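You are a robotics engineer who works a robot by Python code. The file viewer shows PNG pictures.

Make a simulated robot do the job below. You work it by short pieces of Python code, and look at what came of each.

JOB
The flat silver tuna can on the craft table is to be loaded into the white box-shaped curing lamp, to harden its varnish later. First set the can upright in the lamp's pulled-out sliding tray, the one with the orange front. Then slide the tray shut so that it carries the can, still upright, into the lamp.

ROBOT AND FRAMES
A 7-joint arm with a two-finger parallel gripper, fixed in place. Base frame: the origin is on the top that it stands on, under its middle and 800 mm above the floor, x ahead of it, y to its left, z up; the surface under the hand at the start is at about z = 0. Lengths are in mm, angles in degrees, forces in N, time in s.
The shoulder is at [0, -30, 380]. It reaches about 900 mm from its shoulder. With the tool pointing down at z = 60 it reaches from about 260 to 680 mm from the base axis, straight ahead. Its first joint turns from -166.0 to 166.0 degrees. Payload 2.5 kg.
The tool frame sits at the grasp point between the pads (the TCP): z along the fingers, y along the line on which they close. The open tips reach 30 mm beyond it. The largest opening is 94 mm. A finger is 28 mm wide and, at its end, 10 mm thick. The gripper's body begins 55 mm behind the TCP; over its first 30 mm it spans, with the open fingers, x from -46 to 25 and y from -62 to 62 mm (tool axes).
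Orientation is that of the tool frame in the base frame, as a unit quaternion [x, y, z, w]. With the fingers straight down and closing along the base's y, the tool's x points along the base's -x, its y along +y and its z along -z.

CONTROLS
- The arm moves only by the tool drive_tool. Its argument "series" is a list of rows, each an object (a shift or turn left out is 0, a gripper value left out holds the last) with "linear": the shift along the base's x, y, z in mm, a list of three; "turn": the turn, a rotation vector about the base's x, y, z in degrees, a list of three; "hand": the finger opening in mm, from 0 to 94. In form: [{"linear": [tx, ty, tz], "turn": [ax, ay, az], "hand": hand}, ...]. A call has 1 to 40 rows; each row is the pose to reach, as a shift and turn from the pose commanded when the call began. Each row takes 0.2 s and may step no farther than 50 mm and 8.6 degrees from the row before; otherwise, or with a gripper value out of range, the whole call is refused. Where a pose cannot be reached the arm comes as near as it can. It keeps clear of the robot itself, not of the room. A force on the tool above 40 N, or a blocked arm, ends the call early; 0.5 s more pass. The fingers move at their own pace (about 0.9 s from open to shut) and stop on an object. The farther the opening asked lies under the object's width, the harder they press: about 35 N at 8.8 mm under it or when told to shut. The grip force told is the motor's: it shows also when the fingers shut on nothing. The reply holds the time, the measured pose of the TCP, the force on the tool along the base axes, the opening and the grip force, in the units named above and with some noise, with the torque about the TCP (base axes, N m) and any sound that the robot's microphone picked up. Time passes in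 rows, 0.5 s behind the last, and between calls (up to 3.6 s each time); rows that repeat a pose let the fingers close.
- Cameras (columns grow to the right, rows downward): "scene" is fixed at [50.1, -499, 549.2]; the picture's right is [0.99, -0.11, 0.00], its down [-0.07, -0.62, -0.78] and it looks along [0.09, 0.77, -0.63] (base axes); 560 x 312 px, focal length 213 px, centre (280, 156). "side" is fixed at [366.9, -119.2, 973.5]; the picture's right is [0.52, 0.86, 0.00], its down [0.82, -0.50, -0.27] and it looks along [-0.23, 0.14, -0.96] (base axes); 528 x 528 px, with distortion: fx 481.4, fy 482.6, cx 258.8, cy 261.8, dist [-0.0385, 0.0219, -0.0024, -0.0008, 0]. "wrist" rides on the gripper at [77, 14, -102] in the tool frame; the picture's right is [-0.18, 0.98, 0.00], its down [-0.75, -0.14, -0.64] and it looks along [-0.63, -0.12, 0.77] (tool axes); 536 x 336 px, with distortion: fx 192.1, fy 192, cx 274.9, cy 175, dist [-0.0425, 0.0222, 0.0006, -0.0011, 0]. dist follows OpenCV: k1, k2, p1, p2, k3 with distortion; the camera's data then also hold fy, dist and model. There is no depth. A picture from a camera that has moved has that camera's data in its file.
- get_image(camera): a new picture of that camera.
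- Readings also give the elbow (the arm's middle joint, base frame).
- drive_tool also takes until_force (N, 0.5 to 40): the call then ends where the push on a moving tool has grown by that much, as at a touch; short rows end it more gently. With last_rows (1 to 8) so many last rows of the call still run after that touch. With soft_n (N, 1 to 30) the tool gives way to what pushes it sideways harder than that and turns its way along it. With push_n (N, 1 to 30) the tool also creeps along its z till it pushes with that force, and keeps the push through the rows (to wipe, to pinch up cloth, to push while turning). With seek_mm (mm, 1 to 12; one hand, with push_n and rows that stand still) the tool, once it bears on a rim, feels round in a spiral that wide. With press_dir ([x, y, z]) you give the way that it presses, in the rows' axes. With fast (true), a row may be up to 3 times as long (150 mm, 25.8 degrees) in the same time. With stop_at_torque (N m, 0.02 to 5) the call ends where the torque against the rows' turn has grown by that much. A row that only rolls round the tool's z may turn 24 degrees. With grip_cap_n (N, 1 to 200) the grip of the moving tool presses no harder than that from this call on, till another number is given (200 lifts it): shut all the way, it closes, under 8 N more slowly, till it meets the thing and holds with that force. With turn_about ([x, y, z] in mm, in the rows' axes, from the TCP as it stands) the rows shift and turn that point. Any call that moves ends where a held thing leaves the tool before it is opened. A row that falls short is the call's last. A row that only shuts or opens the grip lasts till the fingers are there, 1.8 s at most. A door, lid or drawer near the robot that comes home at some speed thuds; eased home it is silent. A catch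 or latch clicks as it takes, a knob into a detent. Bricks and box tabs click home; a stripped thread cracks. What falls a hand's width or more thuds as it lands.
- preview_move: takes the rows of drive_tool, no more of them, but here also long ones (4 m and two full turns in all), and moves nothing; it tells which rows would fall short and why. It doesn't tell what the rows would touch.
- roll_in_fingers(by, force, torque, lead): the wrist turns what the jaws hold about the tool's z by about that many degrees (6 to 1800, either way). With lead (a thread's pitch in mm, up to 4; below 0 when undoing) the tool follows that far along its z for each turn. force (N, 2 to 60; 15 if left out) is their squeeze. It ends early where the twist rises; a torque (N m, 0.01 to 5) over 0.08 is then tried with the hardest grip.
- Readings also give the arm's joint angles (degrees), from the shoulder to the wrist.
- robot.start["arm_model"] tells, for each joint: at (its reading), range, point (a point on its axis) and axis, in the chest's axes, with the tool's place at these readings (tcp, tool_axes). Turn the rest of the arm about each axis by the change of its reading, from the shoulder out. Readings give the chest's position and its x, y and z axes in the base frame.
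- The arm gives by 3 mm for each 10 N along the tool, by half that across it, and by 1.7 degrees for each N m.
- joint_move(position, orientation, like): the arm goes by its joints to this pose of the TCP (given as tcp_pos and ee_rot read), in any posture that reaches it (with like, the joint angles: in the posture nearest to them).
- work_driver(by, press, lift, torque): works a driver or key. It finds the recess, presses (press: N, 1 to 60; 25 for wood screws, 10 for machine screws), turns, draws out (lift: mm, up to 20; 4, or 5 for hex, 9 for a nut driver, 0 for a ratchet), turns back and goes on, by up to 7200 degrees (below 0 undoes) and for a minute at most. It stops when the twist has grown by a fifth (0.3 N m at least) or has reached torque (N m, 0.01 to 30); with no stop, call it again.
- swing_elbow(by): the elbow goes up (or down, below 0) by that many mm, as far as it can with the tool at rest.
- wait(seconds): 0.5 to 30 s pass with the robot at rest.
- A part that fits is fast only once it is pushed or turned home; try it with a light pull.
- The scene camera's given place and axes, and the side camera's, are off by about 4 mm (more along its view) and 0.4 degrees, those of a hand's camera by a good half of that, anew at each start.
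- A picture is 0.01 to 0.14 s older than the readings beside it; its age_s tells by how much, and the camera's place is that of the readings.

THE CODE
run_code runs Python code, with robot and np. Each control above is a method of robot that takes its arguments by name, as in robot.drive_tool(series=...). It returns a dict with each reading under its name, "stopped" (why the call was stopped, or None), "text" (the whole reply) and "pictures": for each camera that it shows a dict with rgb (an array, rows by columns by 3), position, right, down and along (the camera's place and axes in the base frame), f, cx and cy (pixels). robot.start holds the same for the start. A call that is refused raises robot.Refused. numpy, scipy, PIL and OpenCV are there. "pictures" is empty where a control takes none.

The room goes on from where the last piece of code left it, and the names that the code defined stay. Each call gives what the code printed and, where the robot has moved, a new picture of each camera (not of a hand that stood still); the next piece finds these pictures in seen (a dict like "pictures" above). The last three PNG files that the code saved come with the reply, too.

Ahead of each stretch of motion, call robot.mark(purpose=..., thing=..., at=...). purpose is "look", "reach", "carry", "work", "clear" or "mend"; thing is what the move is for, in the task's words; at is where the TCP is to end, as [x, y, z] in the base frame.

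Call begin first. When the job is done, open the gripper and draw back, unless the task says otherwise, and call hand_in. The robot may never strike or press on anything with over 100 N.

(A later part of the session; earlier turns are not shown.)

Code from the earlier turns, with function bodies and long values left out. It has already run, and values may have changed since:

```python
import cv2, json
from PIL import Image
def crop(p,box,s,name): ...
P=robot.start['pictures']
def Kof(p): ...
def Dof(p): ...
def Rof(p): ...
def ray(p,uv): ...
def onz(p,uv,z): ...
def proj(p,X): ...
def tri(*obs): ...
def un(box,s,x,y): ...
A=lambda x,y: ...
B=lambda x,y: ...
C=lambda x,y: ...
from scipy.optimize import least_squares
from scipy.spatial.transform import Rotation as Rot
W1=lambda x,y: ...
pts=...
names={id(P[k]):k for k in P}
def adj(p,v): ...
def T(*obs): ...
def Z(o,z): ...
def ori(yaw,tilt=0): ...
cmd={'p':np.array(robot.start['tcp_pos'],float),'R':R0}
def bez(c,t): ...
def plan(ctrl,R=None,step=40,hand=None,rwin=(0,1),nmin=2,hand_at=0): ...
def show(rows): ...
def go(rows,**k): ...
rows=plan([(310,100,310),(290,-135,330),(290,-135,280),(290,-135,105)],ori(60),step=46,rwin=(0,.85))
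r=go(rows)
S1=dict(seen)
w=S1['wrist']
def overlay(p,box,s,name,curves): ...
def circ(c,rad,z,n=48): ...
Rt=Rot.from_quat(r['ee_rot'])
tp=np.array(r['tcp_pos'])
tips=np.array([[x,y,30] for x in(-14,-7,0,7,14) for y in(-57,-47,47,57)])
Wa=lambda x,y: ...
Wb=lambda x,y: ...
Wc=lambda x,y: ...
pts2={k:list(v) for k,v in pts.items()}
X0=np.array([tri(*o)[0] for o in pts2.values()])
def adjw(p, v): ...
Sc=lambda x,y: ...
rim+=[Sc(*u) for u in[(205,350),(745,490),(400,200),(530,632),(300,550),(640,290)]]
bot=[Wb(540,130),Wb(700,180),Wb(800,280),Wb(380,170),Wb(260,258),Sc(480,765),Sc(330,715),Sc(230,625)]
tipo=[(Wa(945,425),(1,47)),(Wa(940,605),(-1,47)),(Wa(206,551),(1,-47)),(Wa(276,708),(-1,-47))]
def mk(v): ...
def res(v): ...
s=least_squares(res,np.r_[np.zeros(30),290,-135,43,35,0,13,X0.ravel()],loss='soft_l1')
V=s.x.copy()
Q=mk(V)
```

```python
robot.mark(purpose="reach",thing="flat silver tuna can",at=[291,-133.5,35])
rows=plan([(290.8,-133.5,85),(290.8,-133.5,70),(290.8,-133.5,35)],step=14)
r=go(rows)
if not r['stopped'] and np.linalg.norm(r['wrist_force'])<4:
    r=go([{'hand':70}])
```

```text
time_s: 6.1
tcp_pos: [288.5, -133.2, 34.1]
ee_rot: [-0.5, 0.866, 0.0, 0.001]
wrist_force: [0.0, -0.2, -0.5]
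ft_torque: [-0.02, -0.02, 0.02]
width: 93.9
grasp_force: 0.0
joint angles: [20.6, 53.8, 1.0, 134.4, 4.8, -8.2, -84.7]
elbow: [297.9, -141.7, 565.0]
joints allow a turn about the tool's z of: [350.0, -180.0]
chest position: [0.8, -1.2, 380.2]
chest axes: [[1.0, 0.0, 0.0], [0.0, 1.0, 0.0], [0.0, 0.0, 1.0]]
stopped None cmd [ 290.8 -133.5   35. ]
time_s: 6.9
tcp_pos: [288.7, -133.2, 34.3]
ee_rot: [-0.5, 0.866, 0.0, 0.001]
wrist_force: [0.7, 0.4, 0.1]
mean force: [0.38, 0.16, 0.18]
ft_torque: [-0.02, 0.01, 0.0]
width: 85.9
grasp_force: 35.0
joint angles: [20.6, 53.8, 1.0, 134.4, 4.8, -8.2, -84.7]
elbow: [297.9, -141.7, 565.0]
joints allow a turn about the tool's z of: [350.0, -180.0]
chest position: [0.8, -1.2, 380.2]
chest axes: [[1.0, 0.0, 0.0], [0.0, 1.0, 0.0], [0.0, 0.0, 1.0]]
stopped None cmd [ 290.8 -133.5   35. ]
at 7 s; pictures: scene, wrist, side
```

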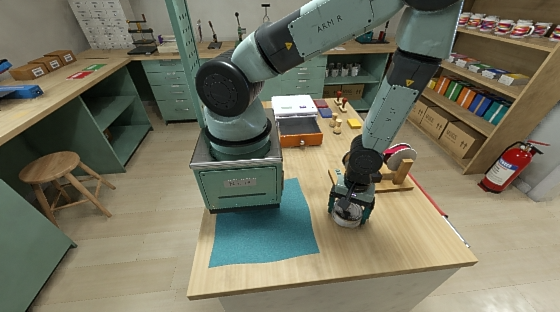

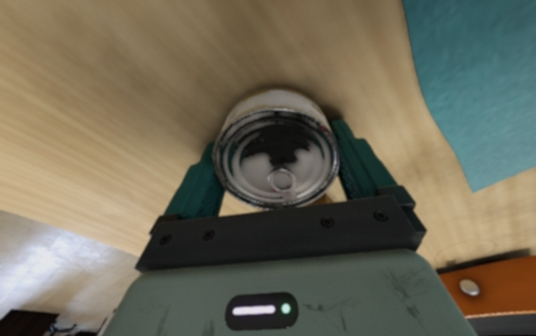

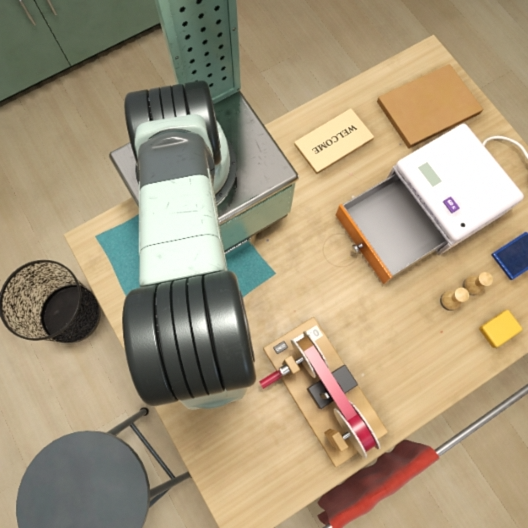

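```python
S2=dict(seen)
rows=plan([(290,-134,250),(290,-140,300),(330,-20,240),(290,200,240),(221,291,280),(221,291,220),(221,291,125)],ori(90),step=36,rwin=(.12,.85))
show(rows)
pv=robot.preview_move(series=rows)['text'];print(pv)
low=min((cmd['p']+q['linear'])[2] for q in rows if -100<(cmd['p']+q['linear'])[1]<100);print(low)
if 'every row is in reach' in pv and low>200:
    robot.mark(purpose="carry",thing="flat silver tuna can",at=[221,291,48])
    r=go(rows)
```

```text
[ 291. -134.   40.] [0. 0. 0.] None
[ 291. -134.   53.] [0. 0. 0.] None
[ 291. -134.   74.] [0. 0. 0.] None
[ 291. -133.  102.] [0. 0. 0.] None
[ 291. -132.  135.] [0. 0. 1.] None
[ 292. -129.  170.] [0. 0. 3.] None
[ 293. -119.  203.] [0. 0. 5.] None
[296. -98. 231.] [0. 0. 7.] None
[297. -66. 245.] [0. 0. 9.] None
[297. -31. 252.] [ 0.  0. 11.] None
[295.   4. 254.] [ 0.  0. 14.] None
[292.  39. 254.] [ 0.  0. 16.] None
[287.  74. 254.] [ 0.  0. 18.] None
[281. 108. 252.] [ 0.  0. 20.] None
[274. 143. 251.] [ 0.  0. 22.] None
[265. 177. 248.] [ 0.  0. 24.] None
[255. 210. 243.] [ 0.  0. 26.] None
[244. 242. 235.] [ 0.  0. 28.] None
[232. 271. 219.] [ 0.  0. 30.] None
[224. 286. 192.] [ 0.  0. 30.] None
[222. 290. 164.] [ 0.  0. 30.] None
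[221. 291. 143.] [ 0.  0. 30.] None
[221. 291. 130.] [ 0.  0. 30.] None
[221. 291. 125.] [ 0.  0. 30.] None
every row is in reach
230.59999999999997
time_s: 12.0
tcp_pos: [219.5, 291.2, 124.7]
ee_rot: [0.708, -0.707, 0.001, 0.0]
wrist_force: [0.5, 1.1, -1.4]
ft_torque: [0.0, 0.01, 0.0]
width: 85.9
grasp_force: 34.9
joint angles: [-52.4, 40.8, 3.9, 123.8, -9.9, 15.7, -25.3]
elbow: [159.6, 184.2, 633.2]
joints allow a turn about the tool's z of: [270.0, -200.0]
chest position: [0.8, -1.2, 380.2]
chest axes: [[1.0, 0.0, 0.0], [0.0, 1.0, 0.0], [0.0, 0.0, 1.0]]
stopped None cmd [221. 291. 125.]
at 12 s; pictures: scene, wrist, side
```

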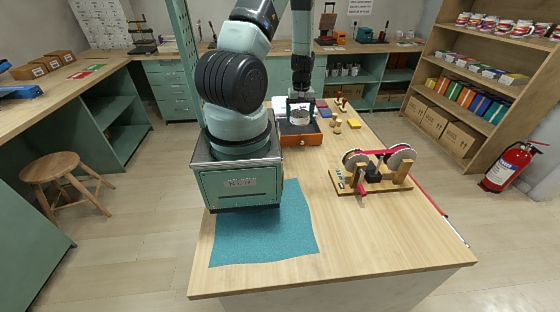

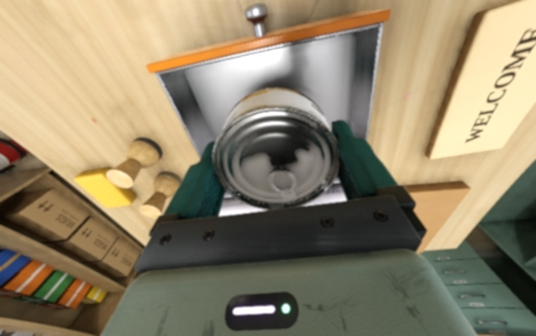

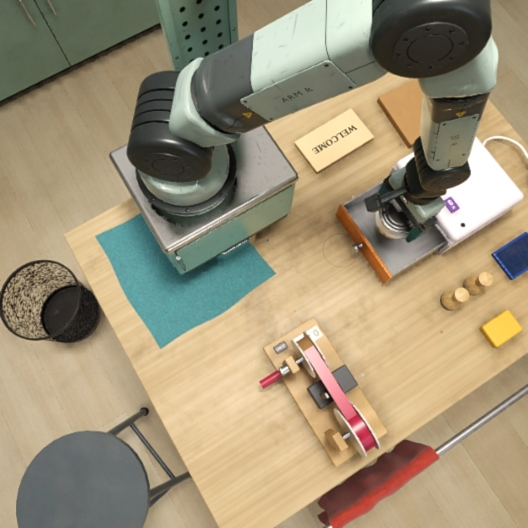

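```python
S3=dict(seen);r3=r
w3=S3['wrist'];names[id(w3)]='wrist3';Q['wrist3']=adjw(w3,V[12:18])
tp=np.array(r['tcp_pos'])
overlay(Q['wrist3'],(130,0,410,230),4,'a.png',[(circ(tp,43,tp[2]+1),(255,0,0)),(circ(tp,43,tp[2]-35),(0,0,255)),(circ(tp,43,13),(0,255,0)),(np.array([[310,223.6,63.6],[132,225.9,61.3],[221,206.6,35.8]]),(0,255,255))])
crop(w3,(220,0,300,60),12,'b.png')
crop(S3['side'],(320,130,500,300),6,'c.png')
for u in[(147,66),(390,10),(158,73),(381,25)]:print(u,Z((w3,u),62.5))
print(T(A(180,690),C(283,375),Wc(703,563),(w3,(256,12))))
print(T(A(360,835),C(405,320),W1(610,441),(w3,(149,69))))
print(T(A(108,470),Wc(1136,570),(w3,(389,15))))
```

```text
(147, 66) [309.7 223.9  62.5]
(390, 10) [132.2 223.5  62.5]
(158, 73) [304.1 229.9  62.5]
(381, 25) [136.7 230.4  62.5]
(array([221.2, 207.2,  35.6]), [0.6, 0.5, 0.3, 0.5])
(array([309.6, 224.6,  63.2]), [1.5, 1.0, 1.1, 1.4])
(array([131.9, 226. ,  61.2]), [0.2, 0.1, 0.1])
at 12 s; pictures: a.png, b.png, c.png
```

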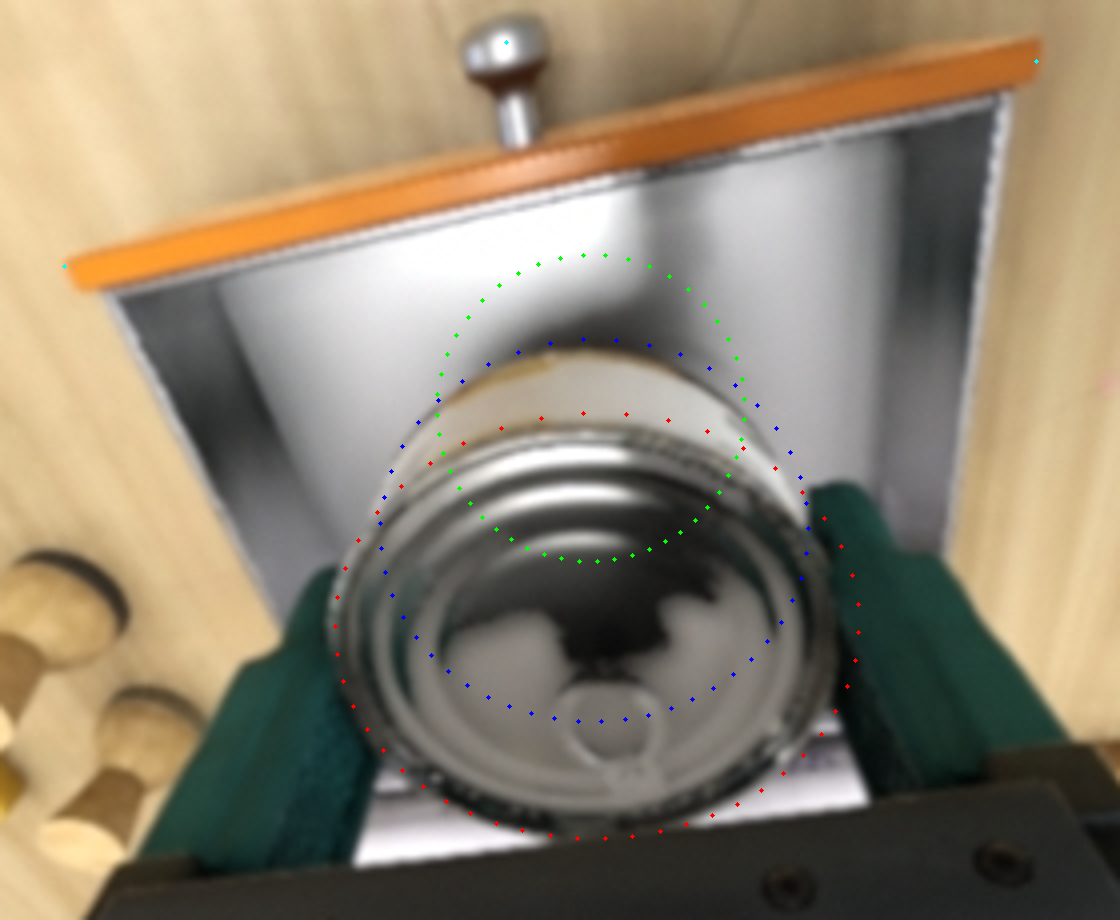

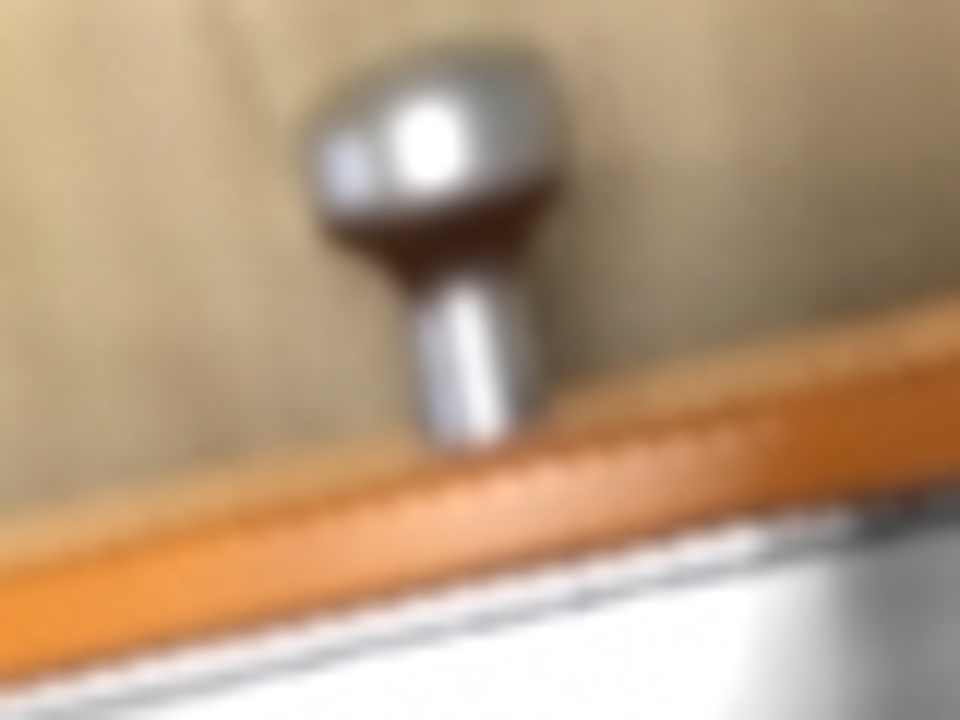

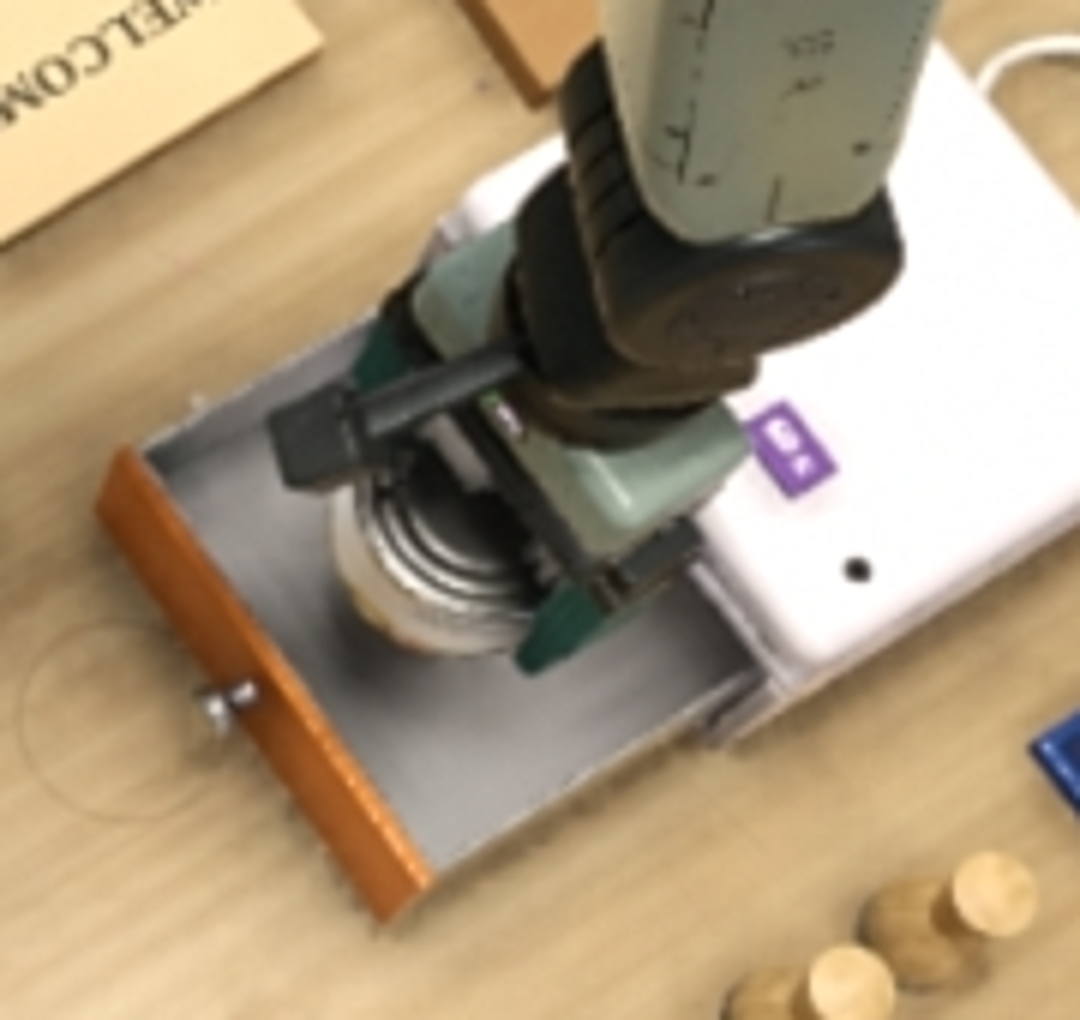

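```python
robot.mark(purpose="carry",thing="flat silver tuna can",at=[221,292,49])
r=go(plan([(222,292,60)],step=18))
if not r['stopped']:
    r=go([{'linear':[0,0,-2.0*i]} for i in range(1,11)],until_force=2.5)
```

```text
time_s: 13.4
tcp_pos: [220.4, 292.7, 59.7]
ee_rot: [0.708, -0.707, 0.001, 0.0]
wrist_force: [-0.1, 0.1, -2.2]
ft_torque: [-0.02, 0.0, -0.01]
width: 85.9
grasp_force: 34.9
joint angles: [-54.0, 51.2, 1.8, 120.6, -10.7, 8.4, -24.3]
elbow: [179.2, 220.9, 582.1]
joints allow a turn about the tool's z of: [270.0, -200.0]
chest position: [0.8, -1.2, 380.2]
chest axes: [[1.0, 0.0, 0.0], [0.0, 1.0, 0.0], [0.0, 0.0, 1.0]]
stopped None cmd [222. 292.  60.]
time_s: 15.4
tcp_pos: [221.8, 292.7, 49.5]
ee_rot: [0.708, -0.707, 0.001, 0.0]
wrist_force: [0.6, 0.5, -0.1]
ft_torque: [0.01, -0.03, 0.01]
width: 85.9
grasp_force: 34.8
joint angles: [-54.2, 52.9, 1.6, 119.8, -10.8, 7.4, -24.2]
elbow: [183.0, 222.2, 574.8]
joints allow a turn about the tool's z of: [270.0, -210.0]
chest position: [0.8, -1.2, 380.2]
chest axes: [[1.0, 0.0, 0.0], [0.0, 1.0, 0.0], [0.0, 0.0, 1.0]]
stopped in row 8: the force on the tool changed by as much as was asked; the commanded pose now lies on the row's line, as far along as the tool got
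stopped stopped in row 8: the force on the tool changed by as much as was asked; the commanded pose now lies on the row's line, as far along as the tool got cmd [221.8 292.7  49.5]
at 15 s; pictures: scene, wrist, side
```

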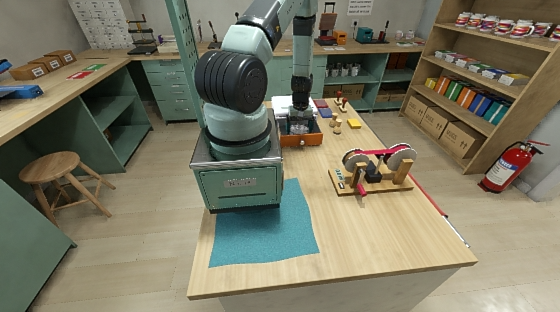

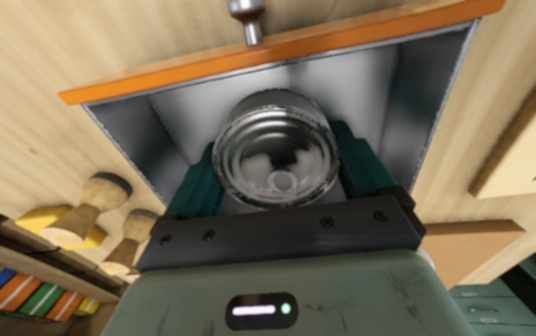

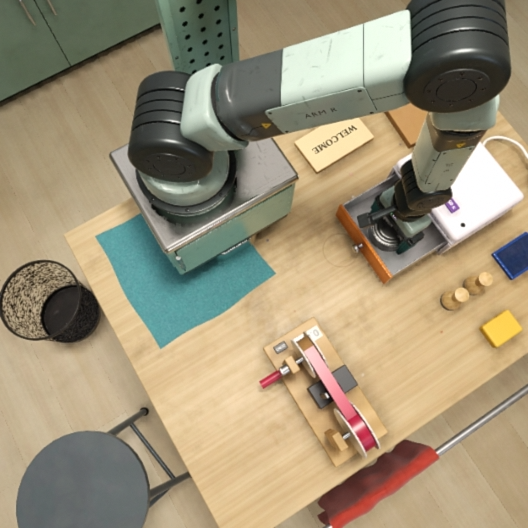

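```python
S4=dict(seen)
save=dict(cmd)
rowsA=[{'hand':94}]+plan([(221.8,292.7,100),(221.8,292.7,115),(221.8,280,122)],step=22)
# preview the whole way, with the push
def rel(p,R): return {'linear':(np.array(p)-cmd['p']).tolist(),'turn':np.degrees((R*cmd['R'].inv()).as_rotvec()).tolist()}
pv=robot.preview_move(series=[rel((221.8,280,122),ori(90)),rel((222,175,110),ori(90,15)),rel((222,168,52),ori(90,15)),rel((222,325,52),ori(90,15))])['text'];print(pv)
if 'every row is in reach' in pv:
    robot.mark(purpose="clear",thing="flat silver tuna can",at=[222,280,122])
    r=go(rowsA)
    if not r['stopped']:
        S5=r['pictures']
        rows=plan([(222,190,135),(222,166,135),(222,168,100),(222,168,52)],ori(90,15),step=28,hand=0,rwin=(0,.8))
        show(rows)
        robot.mark(purpose="reach",thing="sliding tray with the orange front",at=[222,168,52])
        r=go(rows)
```

```text
every row is in reach
time_s: 17.3
tcp_pos: [222.0, 280.5, 120.1]
ee_rot: [0.708, -0.707, 0.001, 0.0]
wrist_force: [-0.8, -0.2, -0.4]
ft_torque: [-0.01, -0.03, 0.01]
width: 94.0
grasp_force: 0.1
joint angles: [-51.2, 41.0, 3.8, 125.4, -11.0, 13.9, -25.3]
elbow: [167.3, 181.1, 629.7]
joints allow a turn about the tool's z of: [270.0, -200.0]
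chest position: [0.8, -1.2, 380.2]
chest axes: [[1.0, 0.0, 0.0], [0.0, 1.0, 0.0], [0.0, 0.0, 1.0]]
stopped None cmd [221.8 280.  122. ]
[222. 270. 123.] [ 1.  0. -0.] 0
[222. 246. 127.] [ 4.  0. -0.] 0
[222. 220. 129.] [ 7.  0. -0.] 0
[222. 194. 127.] [ 9.  0. -0.] 0
[222. 174. 112.] [12.  0. -0.] 0
[222. 168.  86.] [15.  0. -0.] 0
[222. 168.  62.] [15.  0. -0.] 0
[222. 168.  52.] [15.  0. -0.] 0
time_s: 19.3
tcp_pos: [221.1, 168.1, 49.7]
ee_rot: [0.702, -0.701, -0.093, -0.088]
wrist_force: [0.3, 0.3, -1.3]
ft_torque: [0.02, -0.01, -0.02]
width: 0.0
grasp_force: 26.8
joint angles: [-27.5, 53.0, 5.7, 142.2, -20.7, -23.9, -39.8]
elbow: [279.6, 119.9, 569.3]
joints allow a turn about the tool's z of: [330.0, -220.0]
chest position: [0.8, -1.2, 380.2]
chest axes: [[1.0, 0.0, 0.0], [0.0, 1.0, 0.0], [0.0, 0.0, 1.0]]
stopped None cmd [222. 168.  52.]
at 19 s; pictures: scene, wrist, side
```

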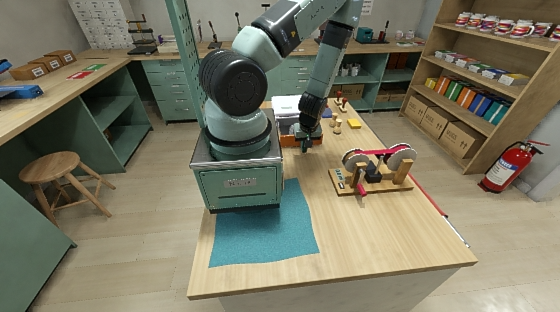

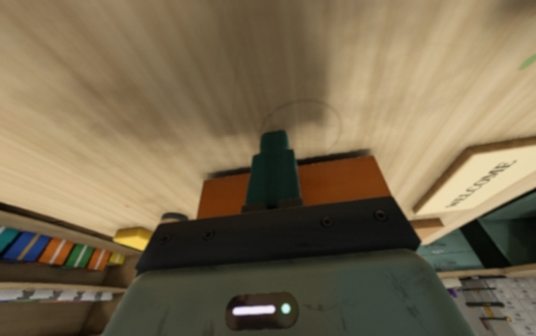

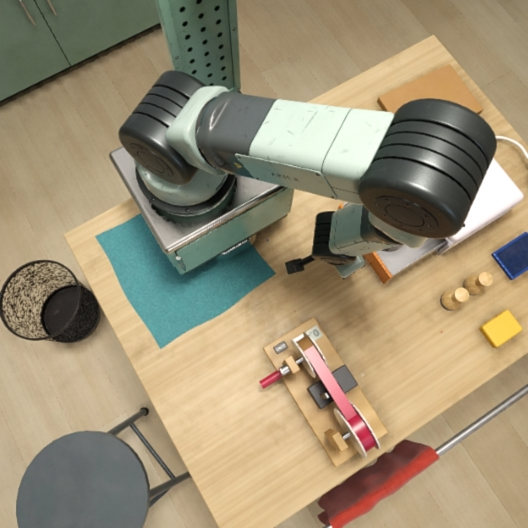

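```python
S6=dict(seen)
print(S5.keys())
w5=adjw(S5['wrist'],V[12:18])
overlay(w5,(130,0,410,230),4,'a.png',[(circ((222,293.5),43,50),(255,0,0)),(circ((222,293.5),43,15),(0,0,255))])
crop(S6['scene'],(260,85,350,165),10,'b.png')
crop(S2['side'],(320,110,528,310),5,'c.png')
```

```text
dict_keys([])
Traceback (most recent call last):
  File "code13", line 4, in <module>
    w5=adjw(S5['wrist'],V[12:18])
            ~~^^^^^^^^^
KeyError: 'wrist'
at 19 s; pictures: none, as the robot has not moved
```

```python
sc=adj(S6['scene'],V[6:12])
overlay(sc,(265,95,345,165),13,'a.png',[(circ((222,293.5),43,50,24),(255,0,0)),(np.array([[221,201,35.6]]),(255,255,0))])
crop(S6['scene'],(265,95,345,165),13,'b.png')
crop(S2['side'],(400,200,480,280),12,'c.png')
```

```text
at 19 s; pictures: a.png, b.png, c.png
```

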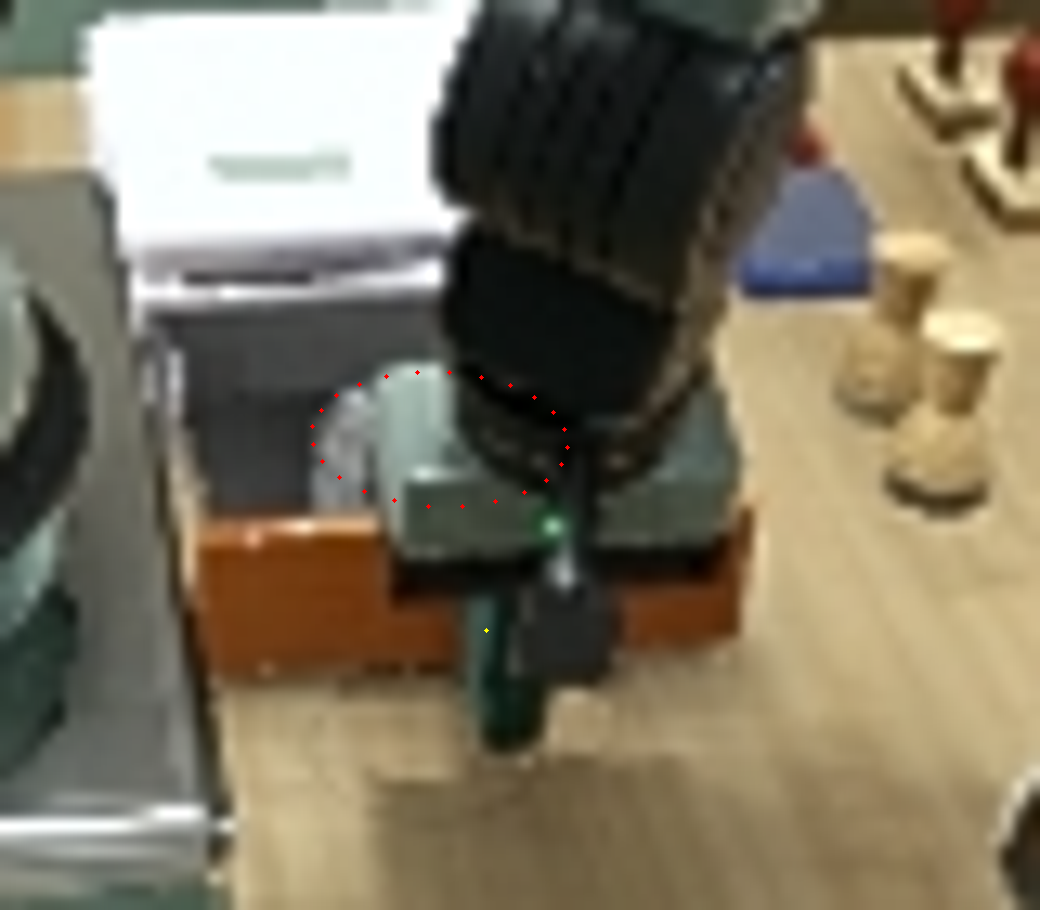

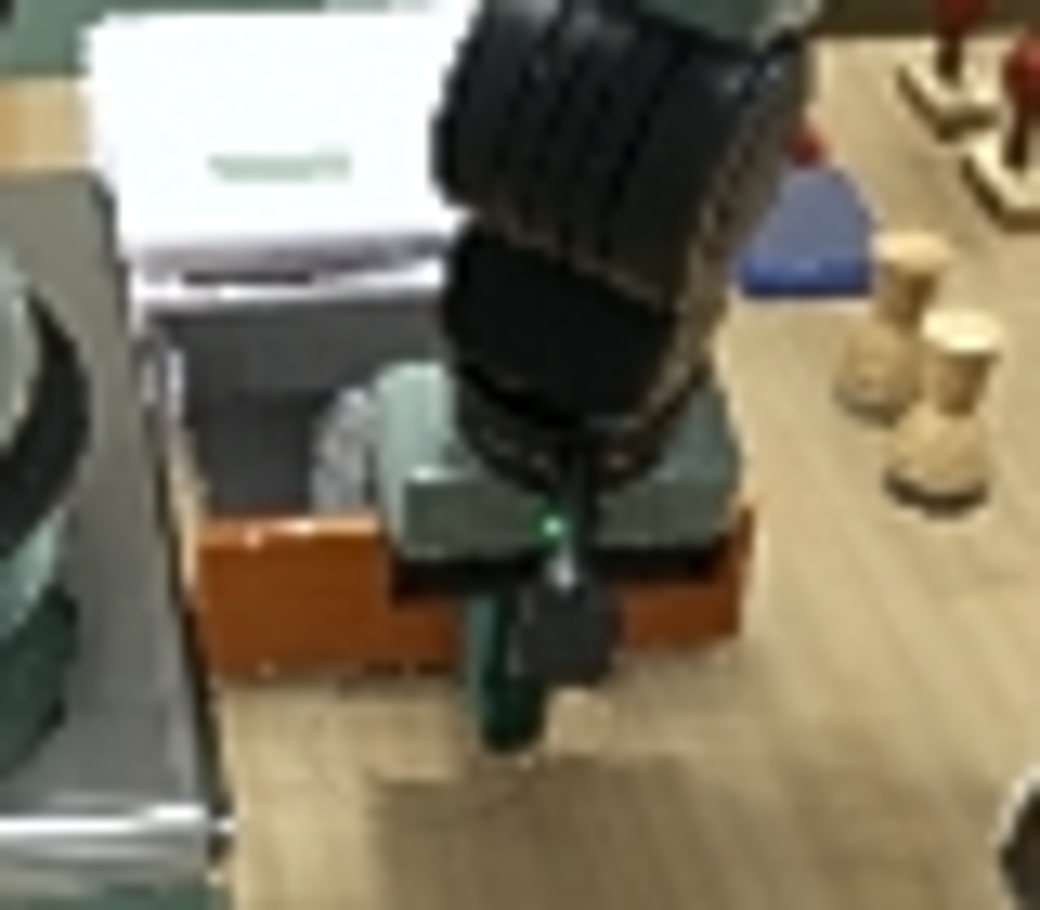

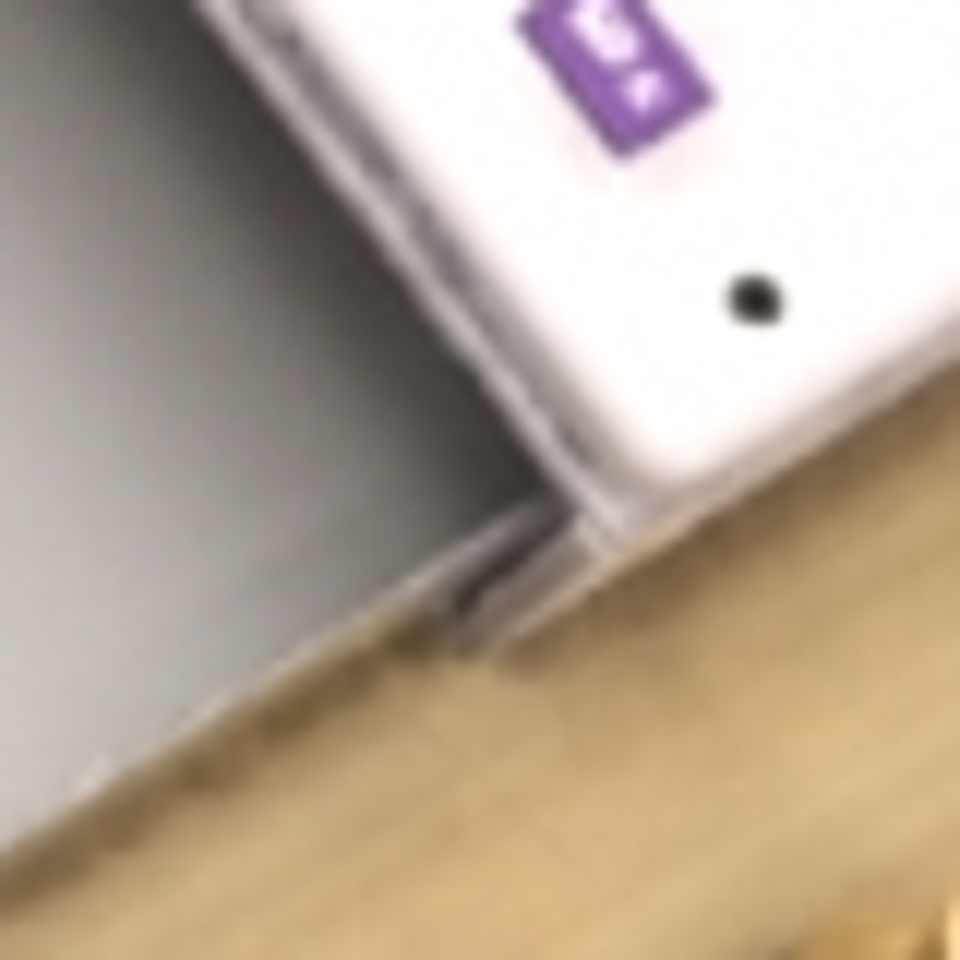

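```python
robot.mark(purpose="work",thing="sliding tray with the orange front",at=[222,317,52])
ys=list(np.linspace(0,138,13)[1:])+[141,143]+list(143+1.0*np.arange(1,20))
r=go([{'linear':[0,float(y),0]} for y in ys],until_force=8)
```

```text
time_s: 29.2
tcp_pos: [221.8, 328.6, 51.2]
ee_rot: [0.702, -0.7, -0.094, -0.092]
wrist_force: [-1.0, -3.2, -0.2]
ft_torque: [-0.05, -0.04, 0.03]
width: 0.0
grasp_force: 27.7
joint angles: [-44.4, 54.0, 10.8, 122.3, -8.9, -7.4, -31.3]
elbow: [226.6, 197.8, 567.0]
joints allow a turn about the tool's z of: [320.0, -240.0]
chest position: [0.8, -1.2, 380.2]
chest axes: [[1.0, 0.0, 0.0], [0.0, 1.0, 0.0], [0.0, 0.0, 1.0]]
heard: thud
stopped None cmd [222. 330.  52.]
at 29 s; pictures: scene, wrist, side
```

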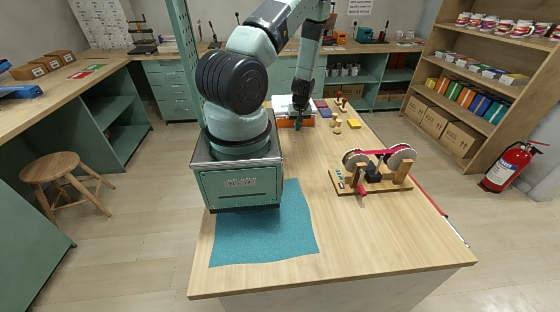

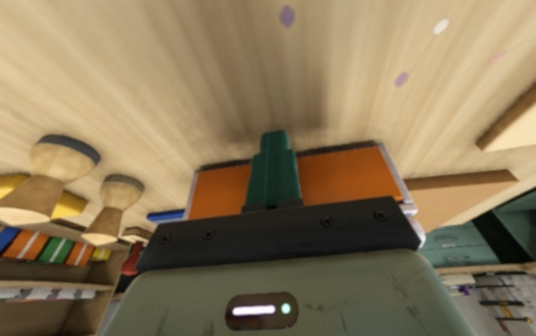

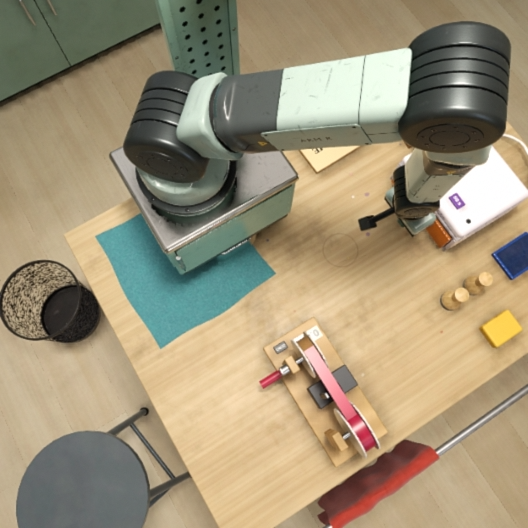

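```python
S7=dict(seen);r7=r
crop(S7['side'],(400,200,480,280),12,'a.png')
crop(S7['wrist'],(170,110,450,260),4,'b.png')
crop(S7['scene'],(265,85,345,145),13,'c.png')
def dot(p,u):
    im=np.asarray(p['rgb']).astype(float).mean(2);x,y=u
    a=np.clip(170-im[y-4:y+5,x-4:x+5],0,None);yy,xx=np.mgrid[y-4:y+5,x-4:x+5]
    return (a*xx).sum()/a.sum(),(a*yy).sum()/a.sum()
for S,u,v in((S2,(463,225),(451,205)),(S7,(468,221),(457,201))):
    im=np.asarray(S['side']['rgb']).astype(float);m=np.clip(im[...,2]-im[...,1]-20,0,None)[185:220,435:475];yy,xx=np.mgrid[185:220,435:475]
    print(onz(Q['side'],dot(S['side'],u),101).round(1),onz(Q['side'],((m*xx).sum()/m.sum(),(m*yy).sum()/m.sum()),102).round(1))
```

```text
[301.3 388.3 101. ] [257.  393.7 102. ]
[301.  402.4 101. ] [256.3 408.3 102. ]
at 29 s; pictures: a.png, b.png, c.png
```

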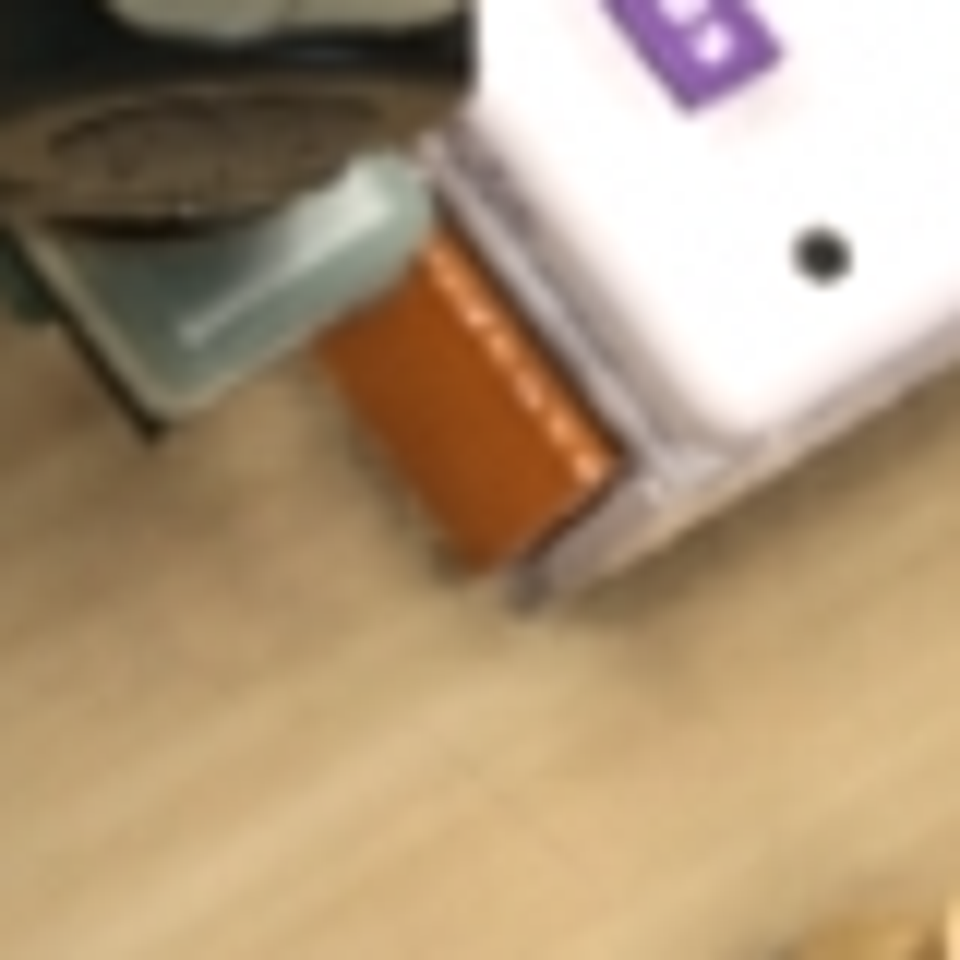

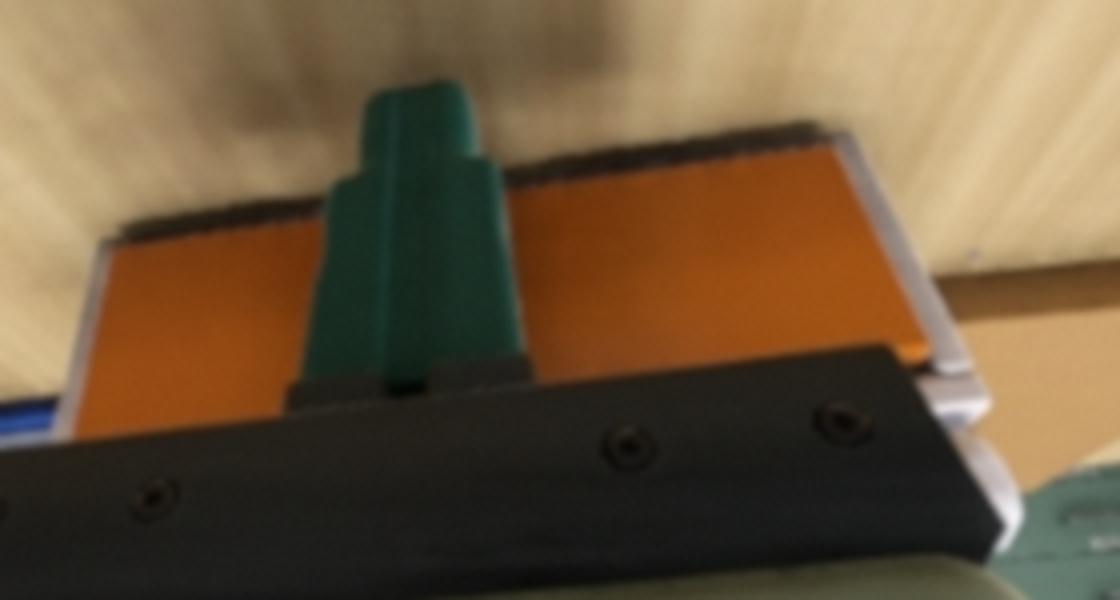

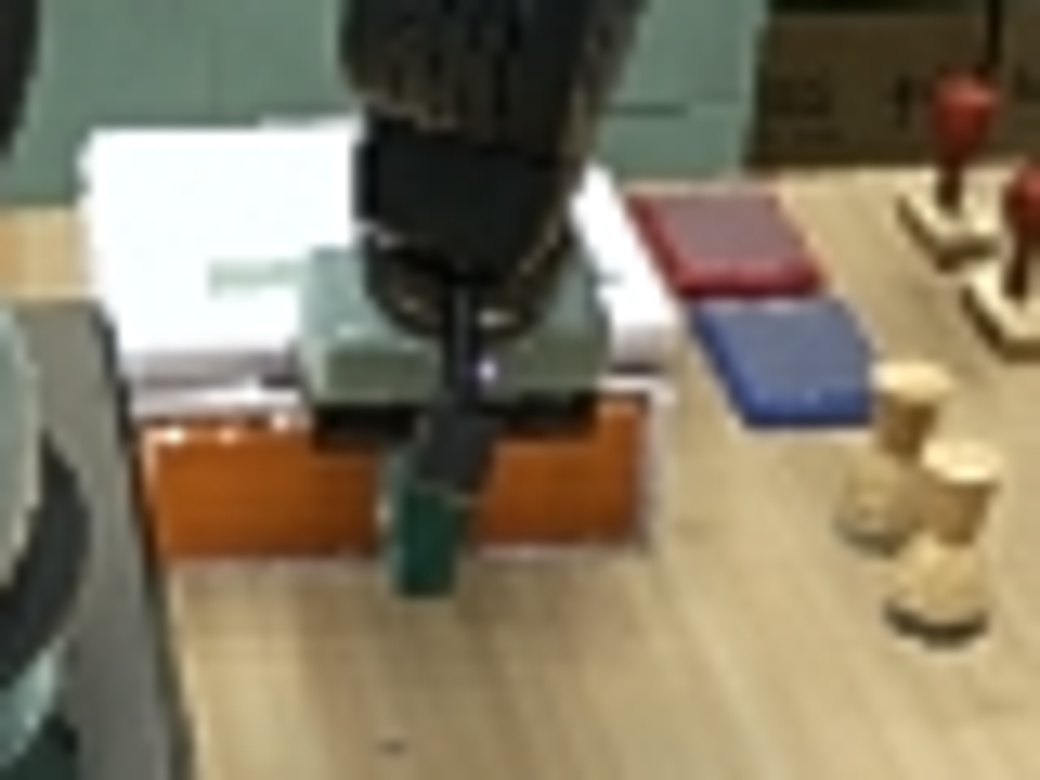

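```python
w7=adjw(S7['wrist'],V[12:18]);sd=Q['side'];scn=Q['scene']
a=lambda x,y:(sd,un((400,200),12,x,y));b=lambda x,y:(w7,un((170,110),4,x,y));c=lambda x,y:(scn,un((265,85),13,x,y))
print('panel bot right',tri(a(482,578),b(115,250)))
print('lamp foot right',tri(a(535,615),b(102,240)))
print('panel top right front',onz(*a(595,483),62.5),'back',onz(*a(618,465),62.5))
print('lamp roof front right',onz(*a(668,470),72),onz(*a(650,490),66))
print('panel bot',onz(*b(835,145),9.5),onz(*b(115,250),9.5))
print('lamp foot',onz(*b(850,131),0),onz(*b(102,240),0))
print('panel top left, on x=132:');
for u in[(926,345),(930,362)]:
    o,d=ray(*b(*u));print((o+d*(132-o[0])/d[0]).round(1))
for u in[(972,364),(990,403)]:
    o,d=ray(*b(*u));print((o+d*(122.5-o[0])/d[0]).round(1))
ad=onz(Q['wrist'],(405,46),20);print('adapter',ad,'edge',onz(Q['wrist'],(424,46),0))
d1=np.abs(S7['side']['rgb'].astype(int)-S2['side']['rgb'].astype(int)).clip(0,85)*3
d2=np.abs(S7['scene']['rgb'].astype(int)-P['scene']['rgb'].astype(int)).clip(0,85)*3
Image.fromarray(d1.astype('uint8')).resize((1056,1056)).save('a.png');Image.fromarray(d2.astype('uint8')).resize((1120,624)).save('b.png')
crop(S7['wrist'],(365,130,445,250),9,'c.png')
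```

```text
panel bot right (array([309.2, 369.2,   9. ]), [1.3, 1.3])
lamp foot right (array([319.4, 378.2,  -2.1]), [0.7, 0.7])
panel top right front [309.86649701 367.39993086  62.5       ] back [309.38113022 372.65875918  62.5       ]
lamp roof front right [315.04809467 374.14401592  72.        ] [315.89455088 372.68359221  66.        ]
panel bot [130.06828945 371.8285946    9.5       ] [308.50689925 370.22928603   9.5       ]
lamp foot [121.28635447 378.82353351   0.        ] [317.50210505 376.58213522   0.        ]
panel top left, on x=132:
[132.  370.9  63.2]
[132.  372.2  66.2]
[122.5 376.3  65.9]
[122.5 376.9  73.9]
adapter [300.65662185 656.04003876  20.        ] edge [310.64658118 698.89143877   0.        ]
at 29 s; pictures: a.png, b.png, c.png
```

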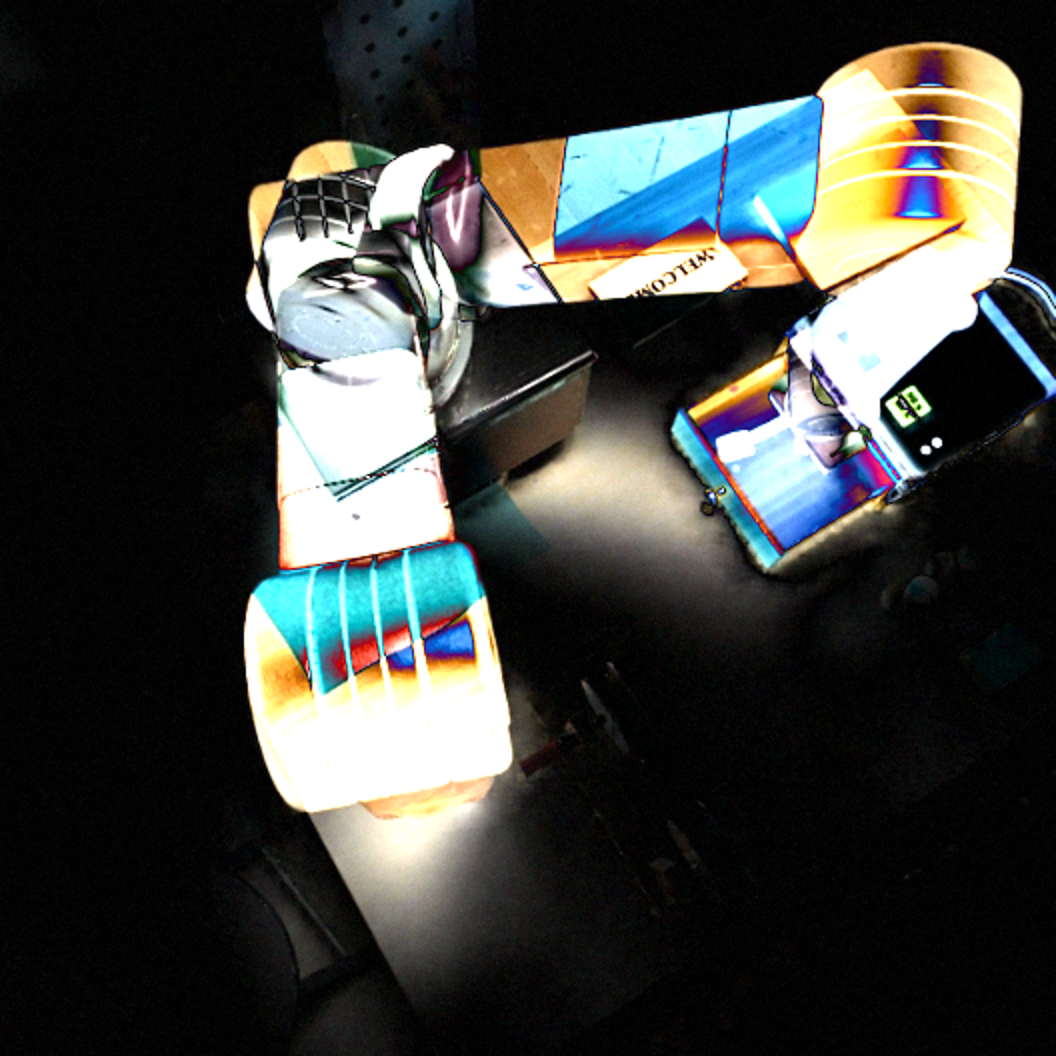

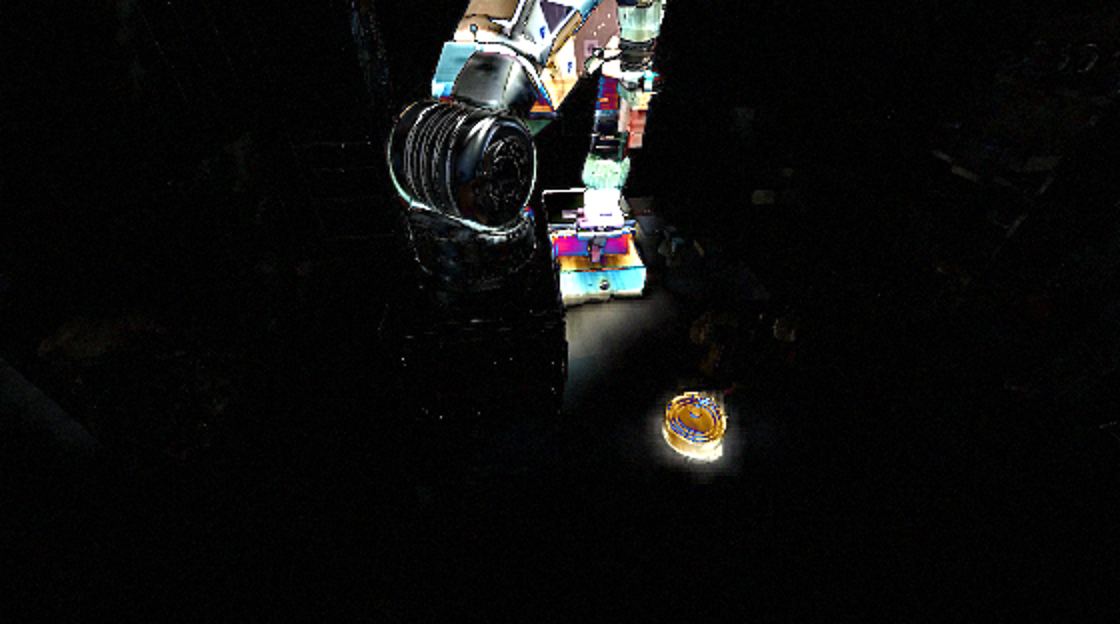

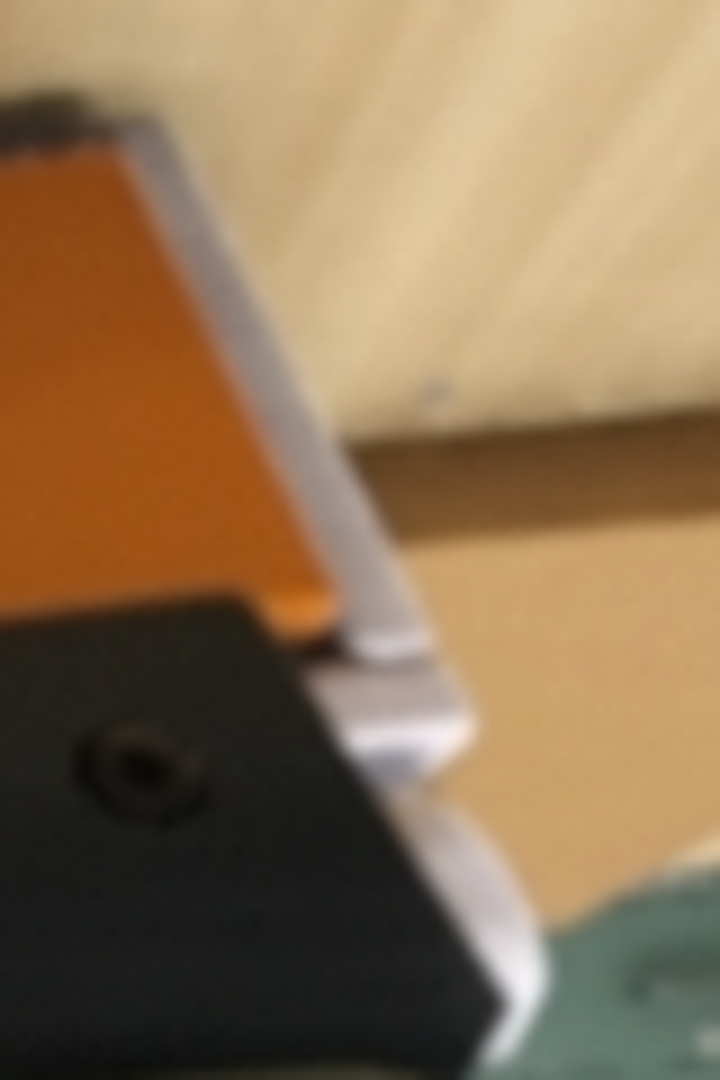

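```python
robot.mark(purpose="clear",thing="sliding tray with the orange front",at=[222,275,200])
rows=plan([(222,285,54),(222,275,90),(222,275,200)],ori(90,5),step=30,hand=94,hand_at=.2,rwin=(.3,1))
r=go(rows)
```

```text
time_s: 31.3
tcp_pos: [222.1, 276.2, 199.8]
ee_rot: [-0.706, 0.706, 0.033, 0.03]
wrist_force: [-0.3, 0.0, 0.5]
ft_torque: [-0.02, 0.0, -0.02]
width: 93.8
grasp_force: 0.0
joint angles: [-41.0, 28.1, 13.1, 129.4, -8.7, 19.4, -29.5]
elbow: [150.9, 110.5, 686.6]
joints allow a turn about the tool's z of: [200.0, -200.0]
chest position: [0.8, -1.2, 380.2]
chest axes: [[1.0, 0.0, 0.0], [0.0, 1.0, 0.0], [0.0, 0.0, 1.0]]
stopped None cmd [222. 275. 200.]
at 31 s; pictures: scene, wrist, side
```

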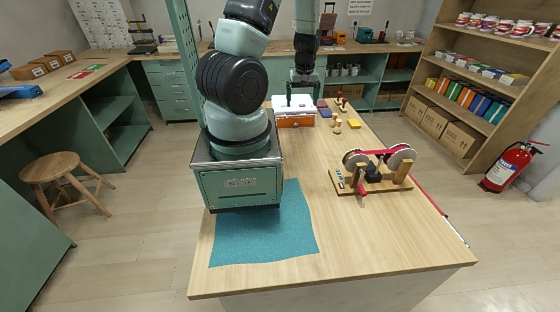

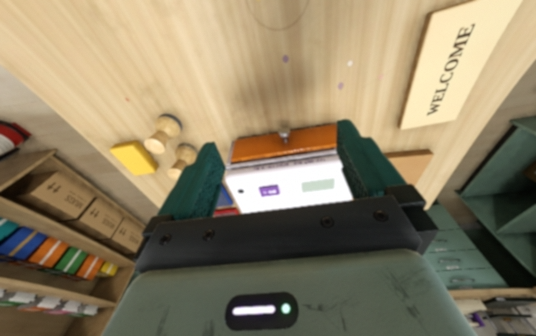

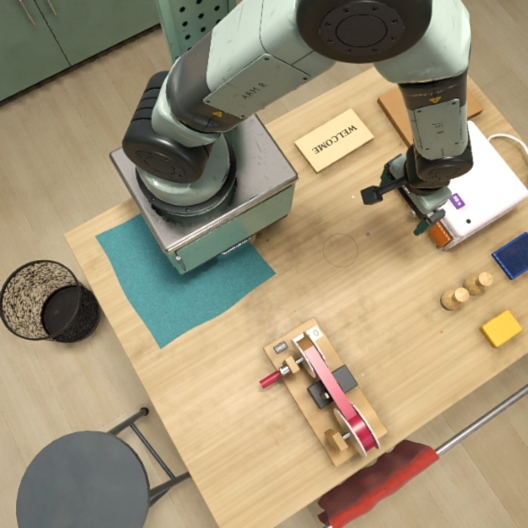

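```python
S8=dict(seen)
crop(S8['side'],(400,200,480,280),12,'a.png')
crop(S8['wrist'],(170,90,400,240),5,'b.png')
crop(S8['scene'],(265,85,345,145),13,'c.png')
```

```text
at 31 s; pictures: a.png, b.png, c.png
```

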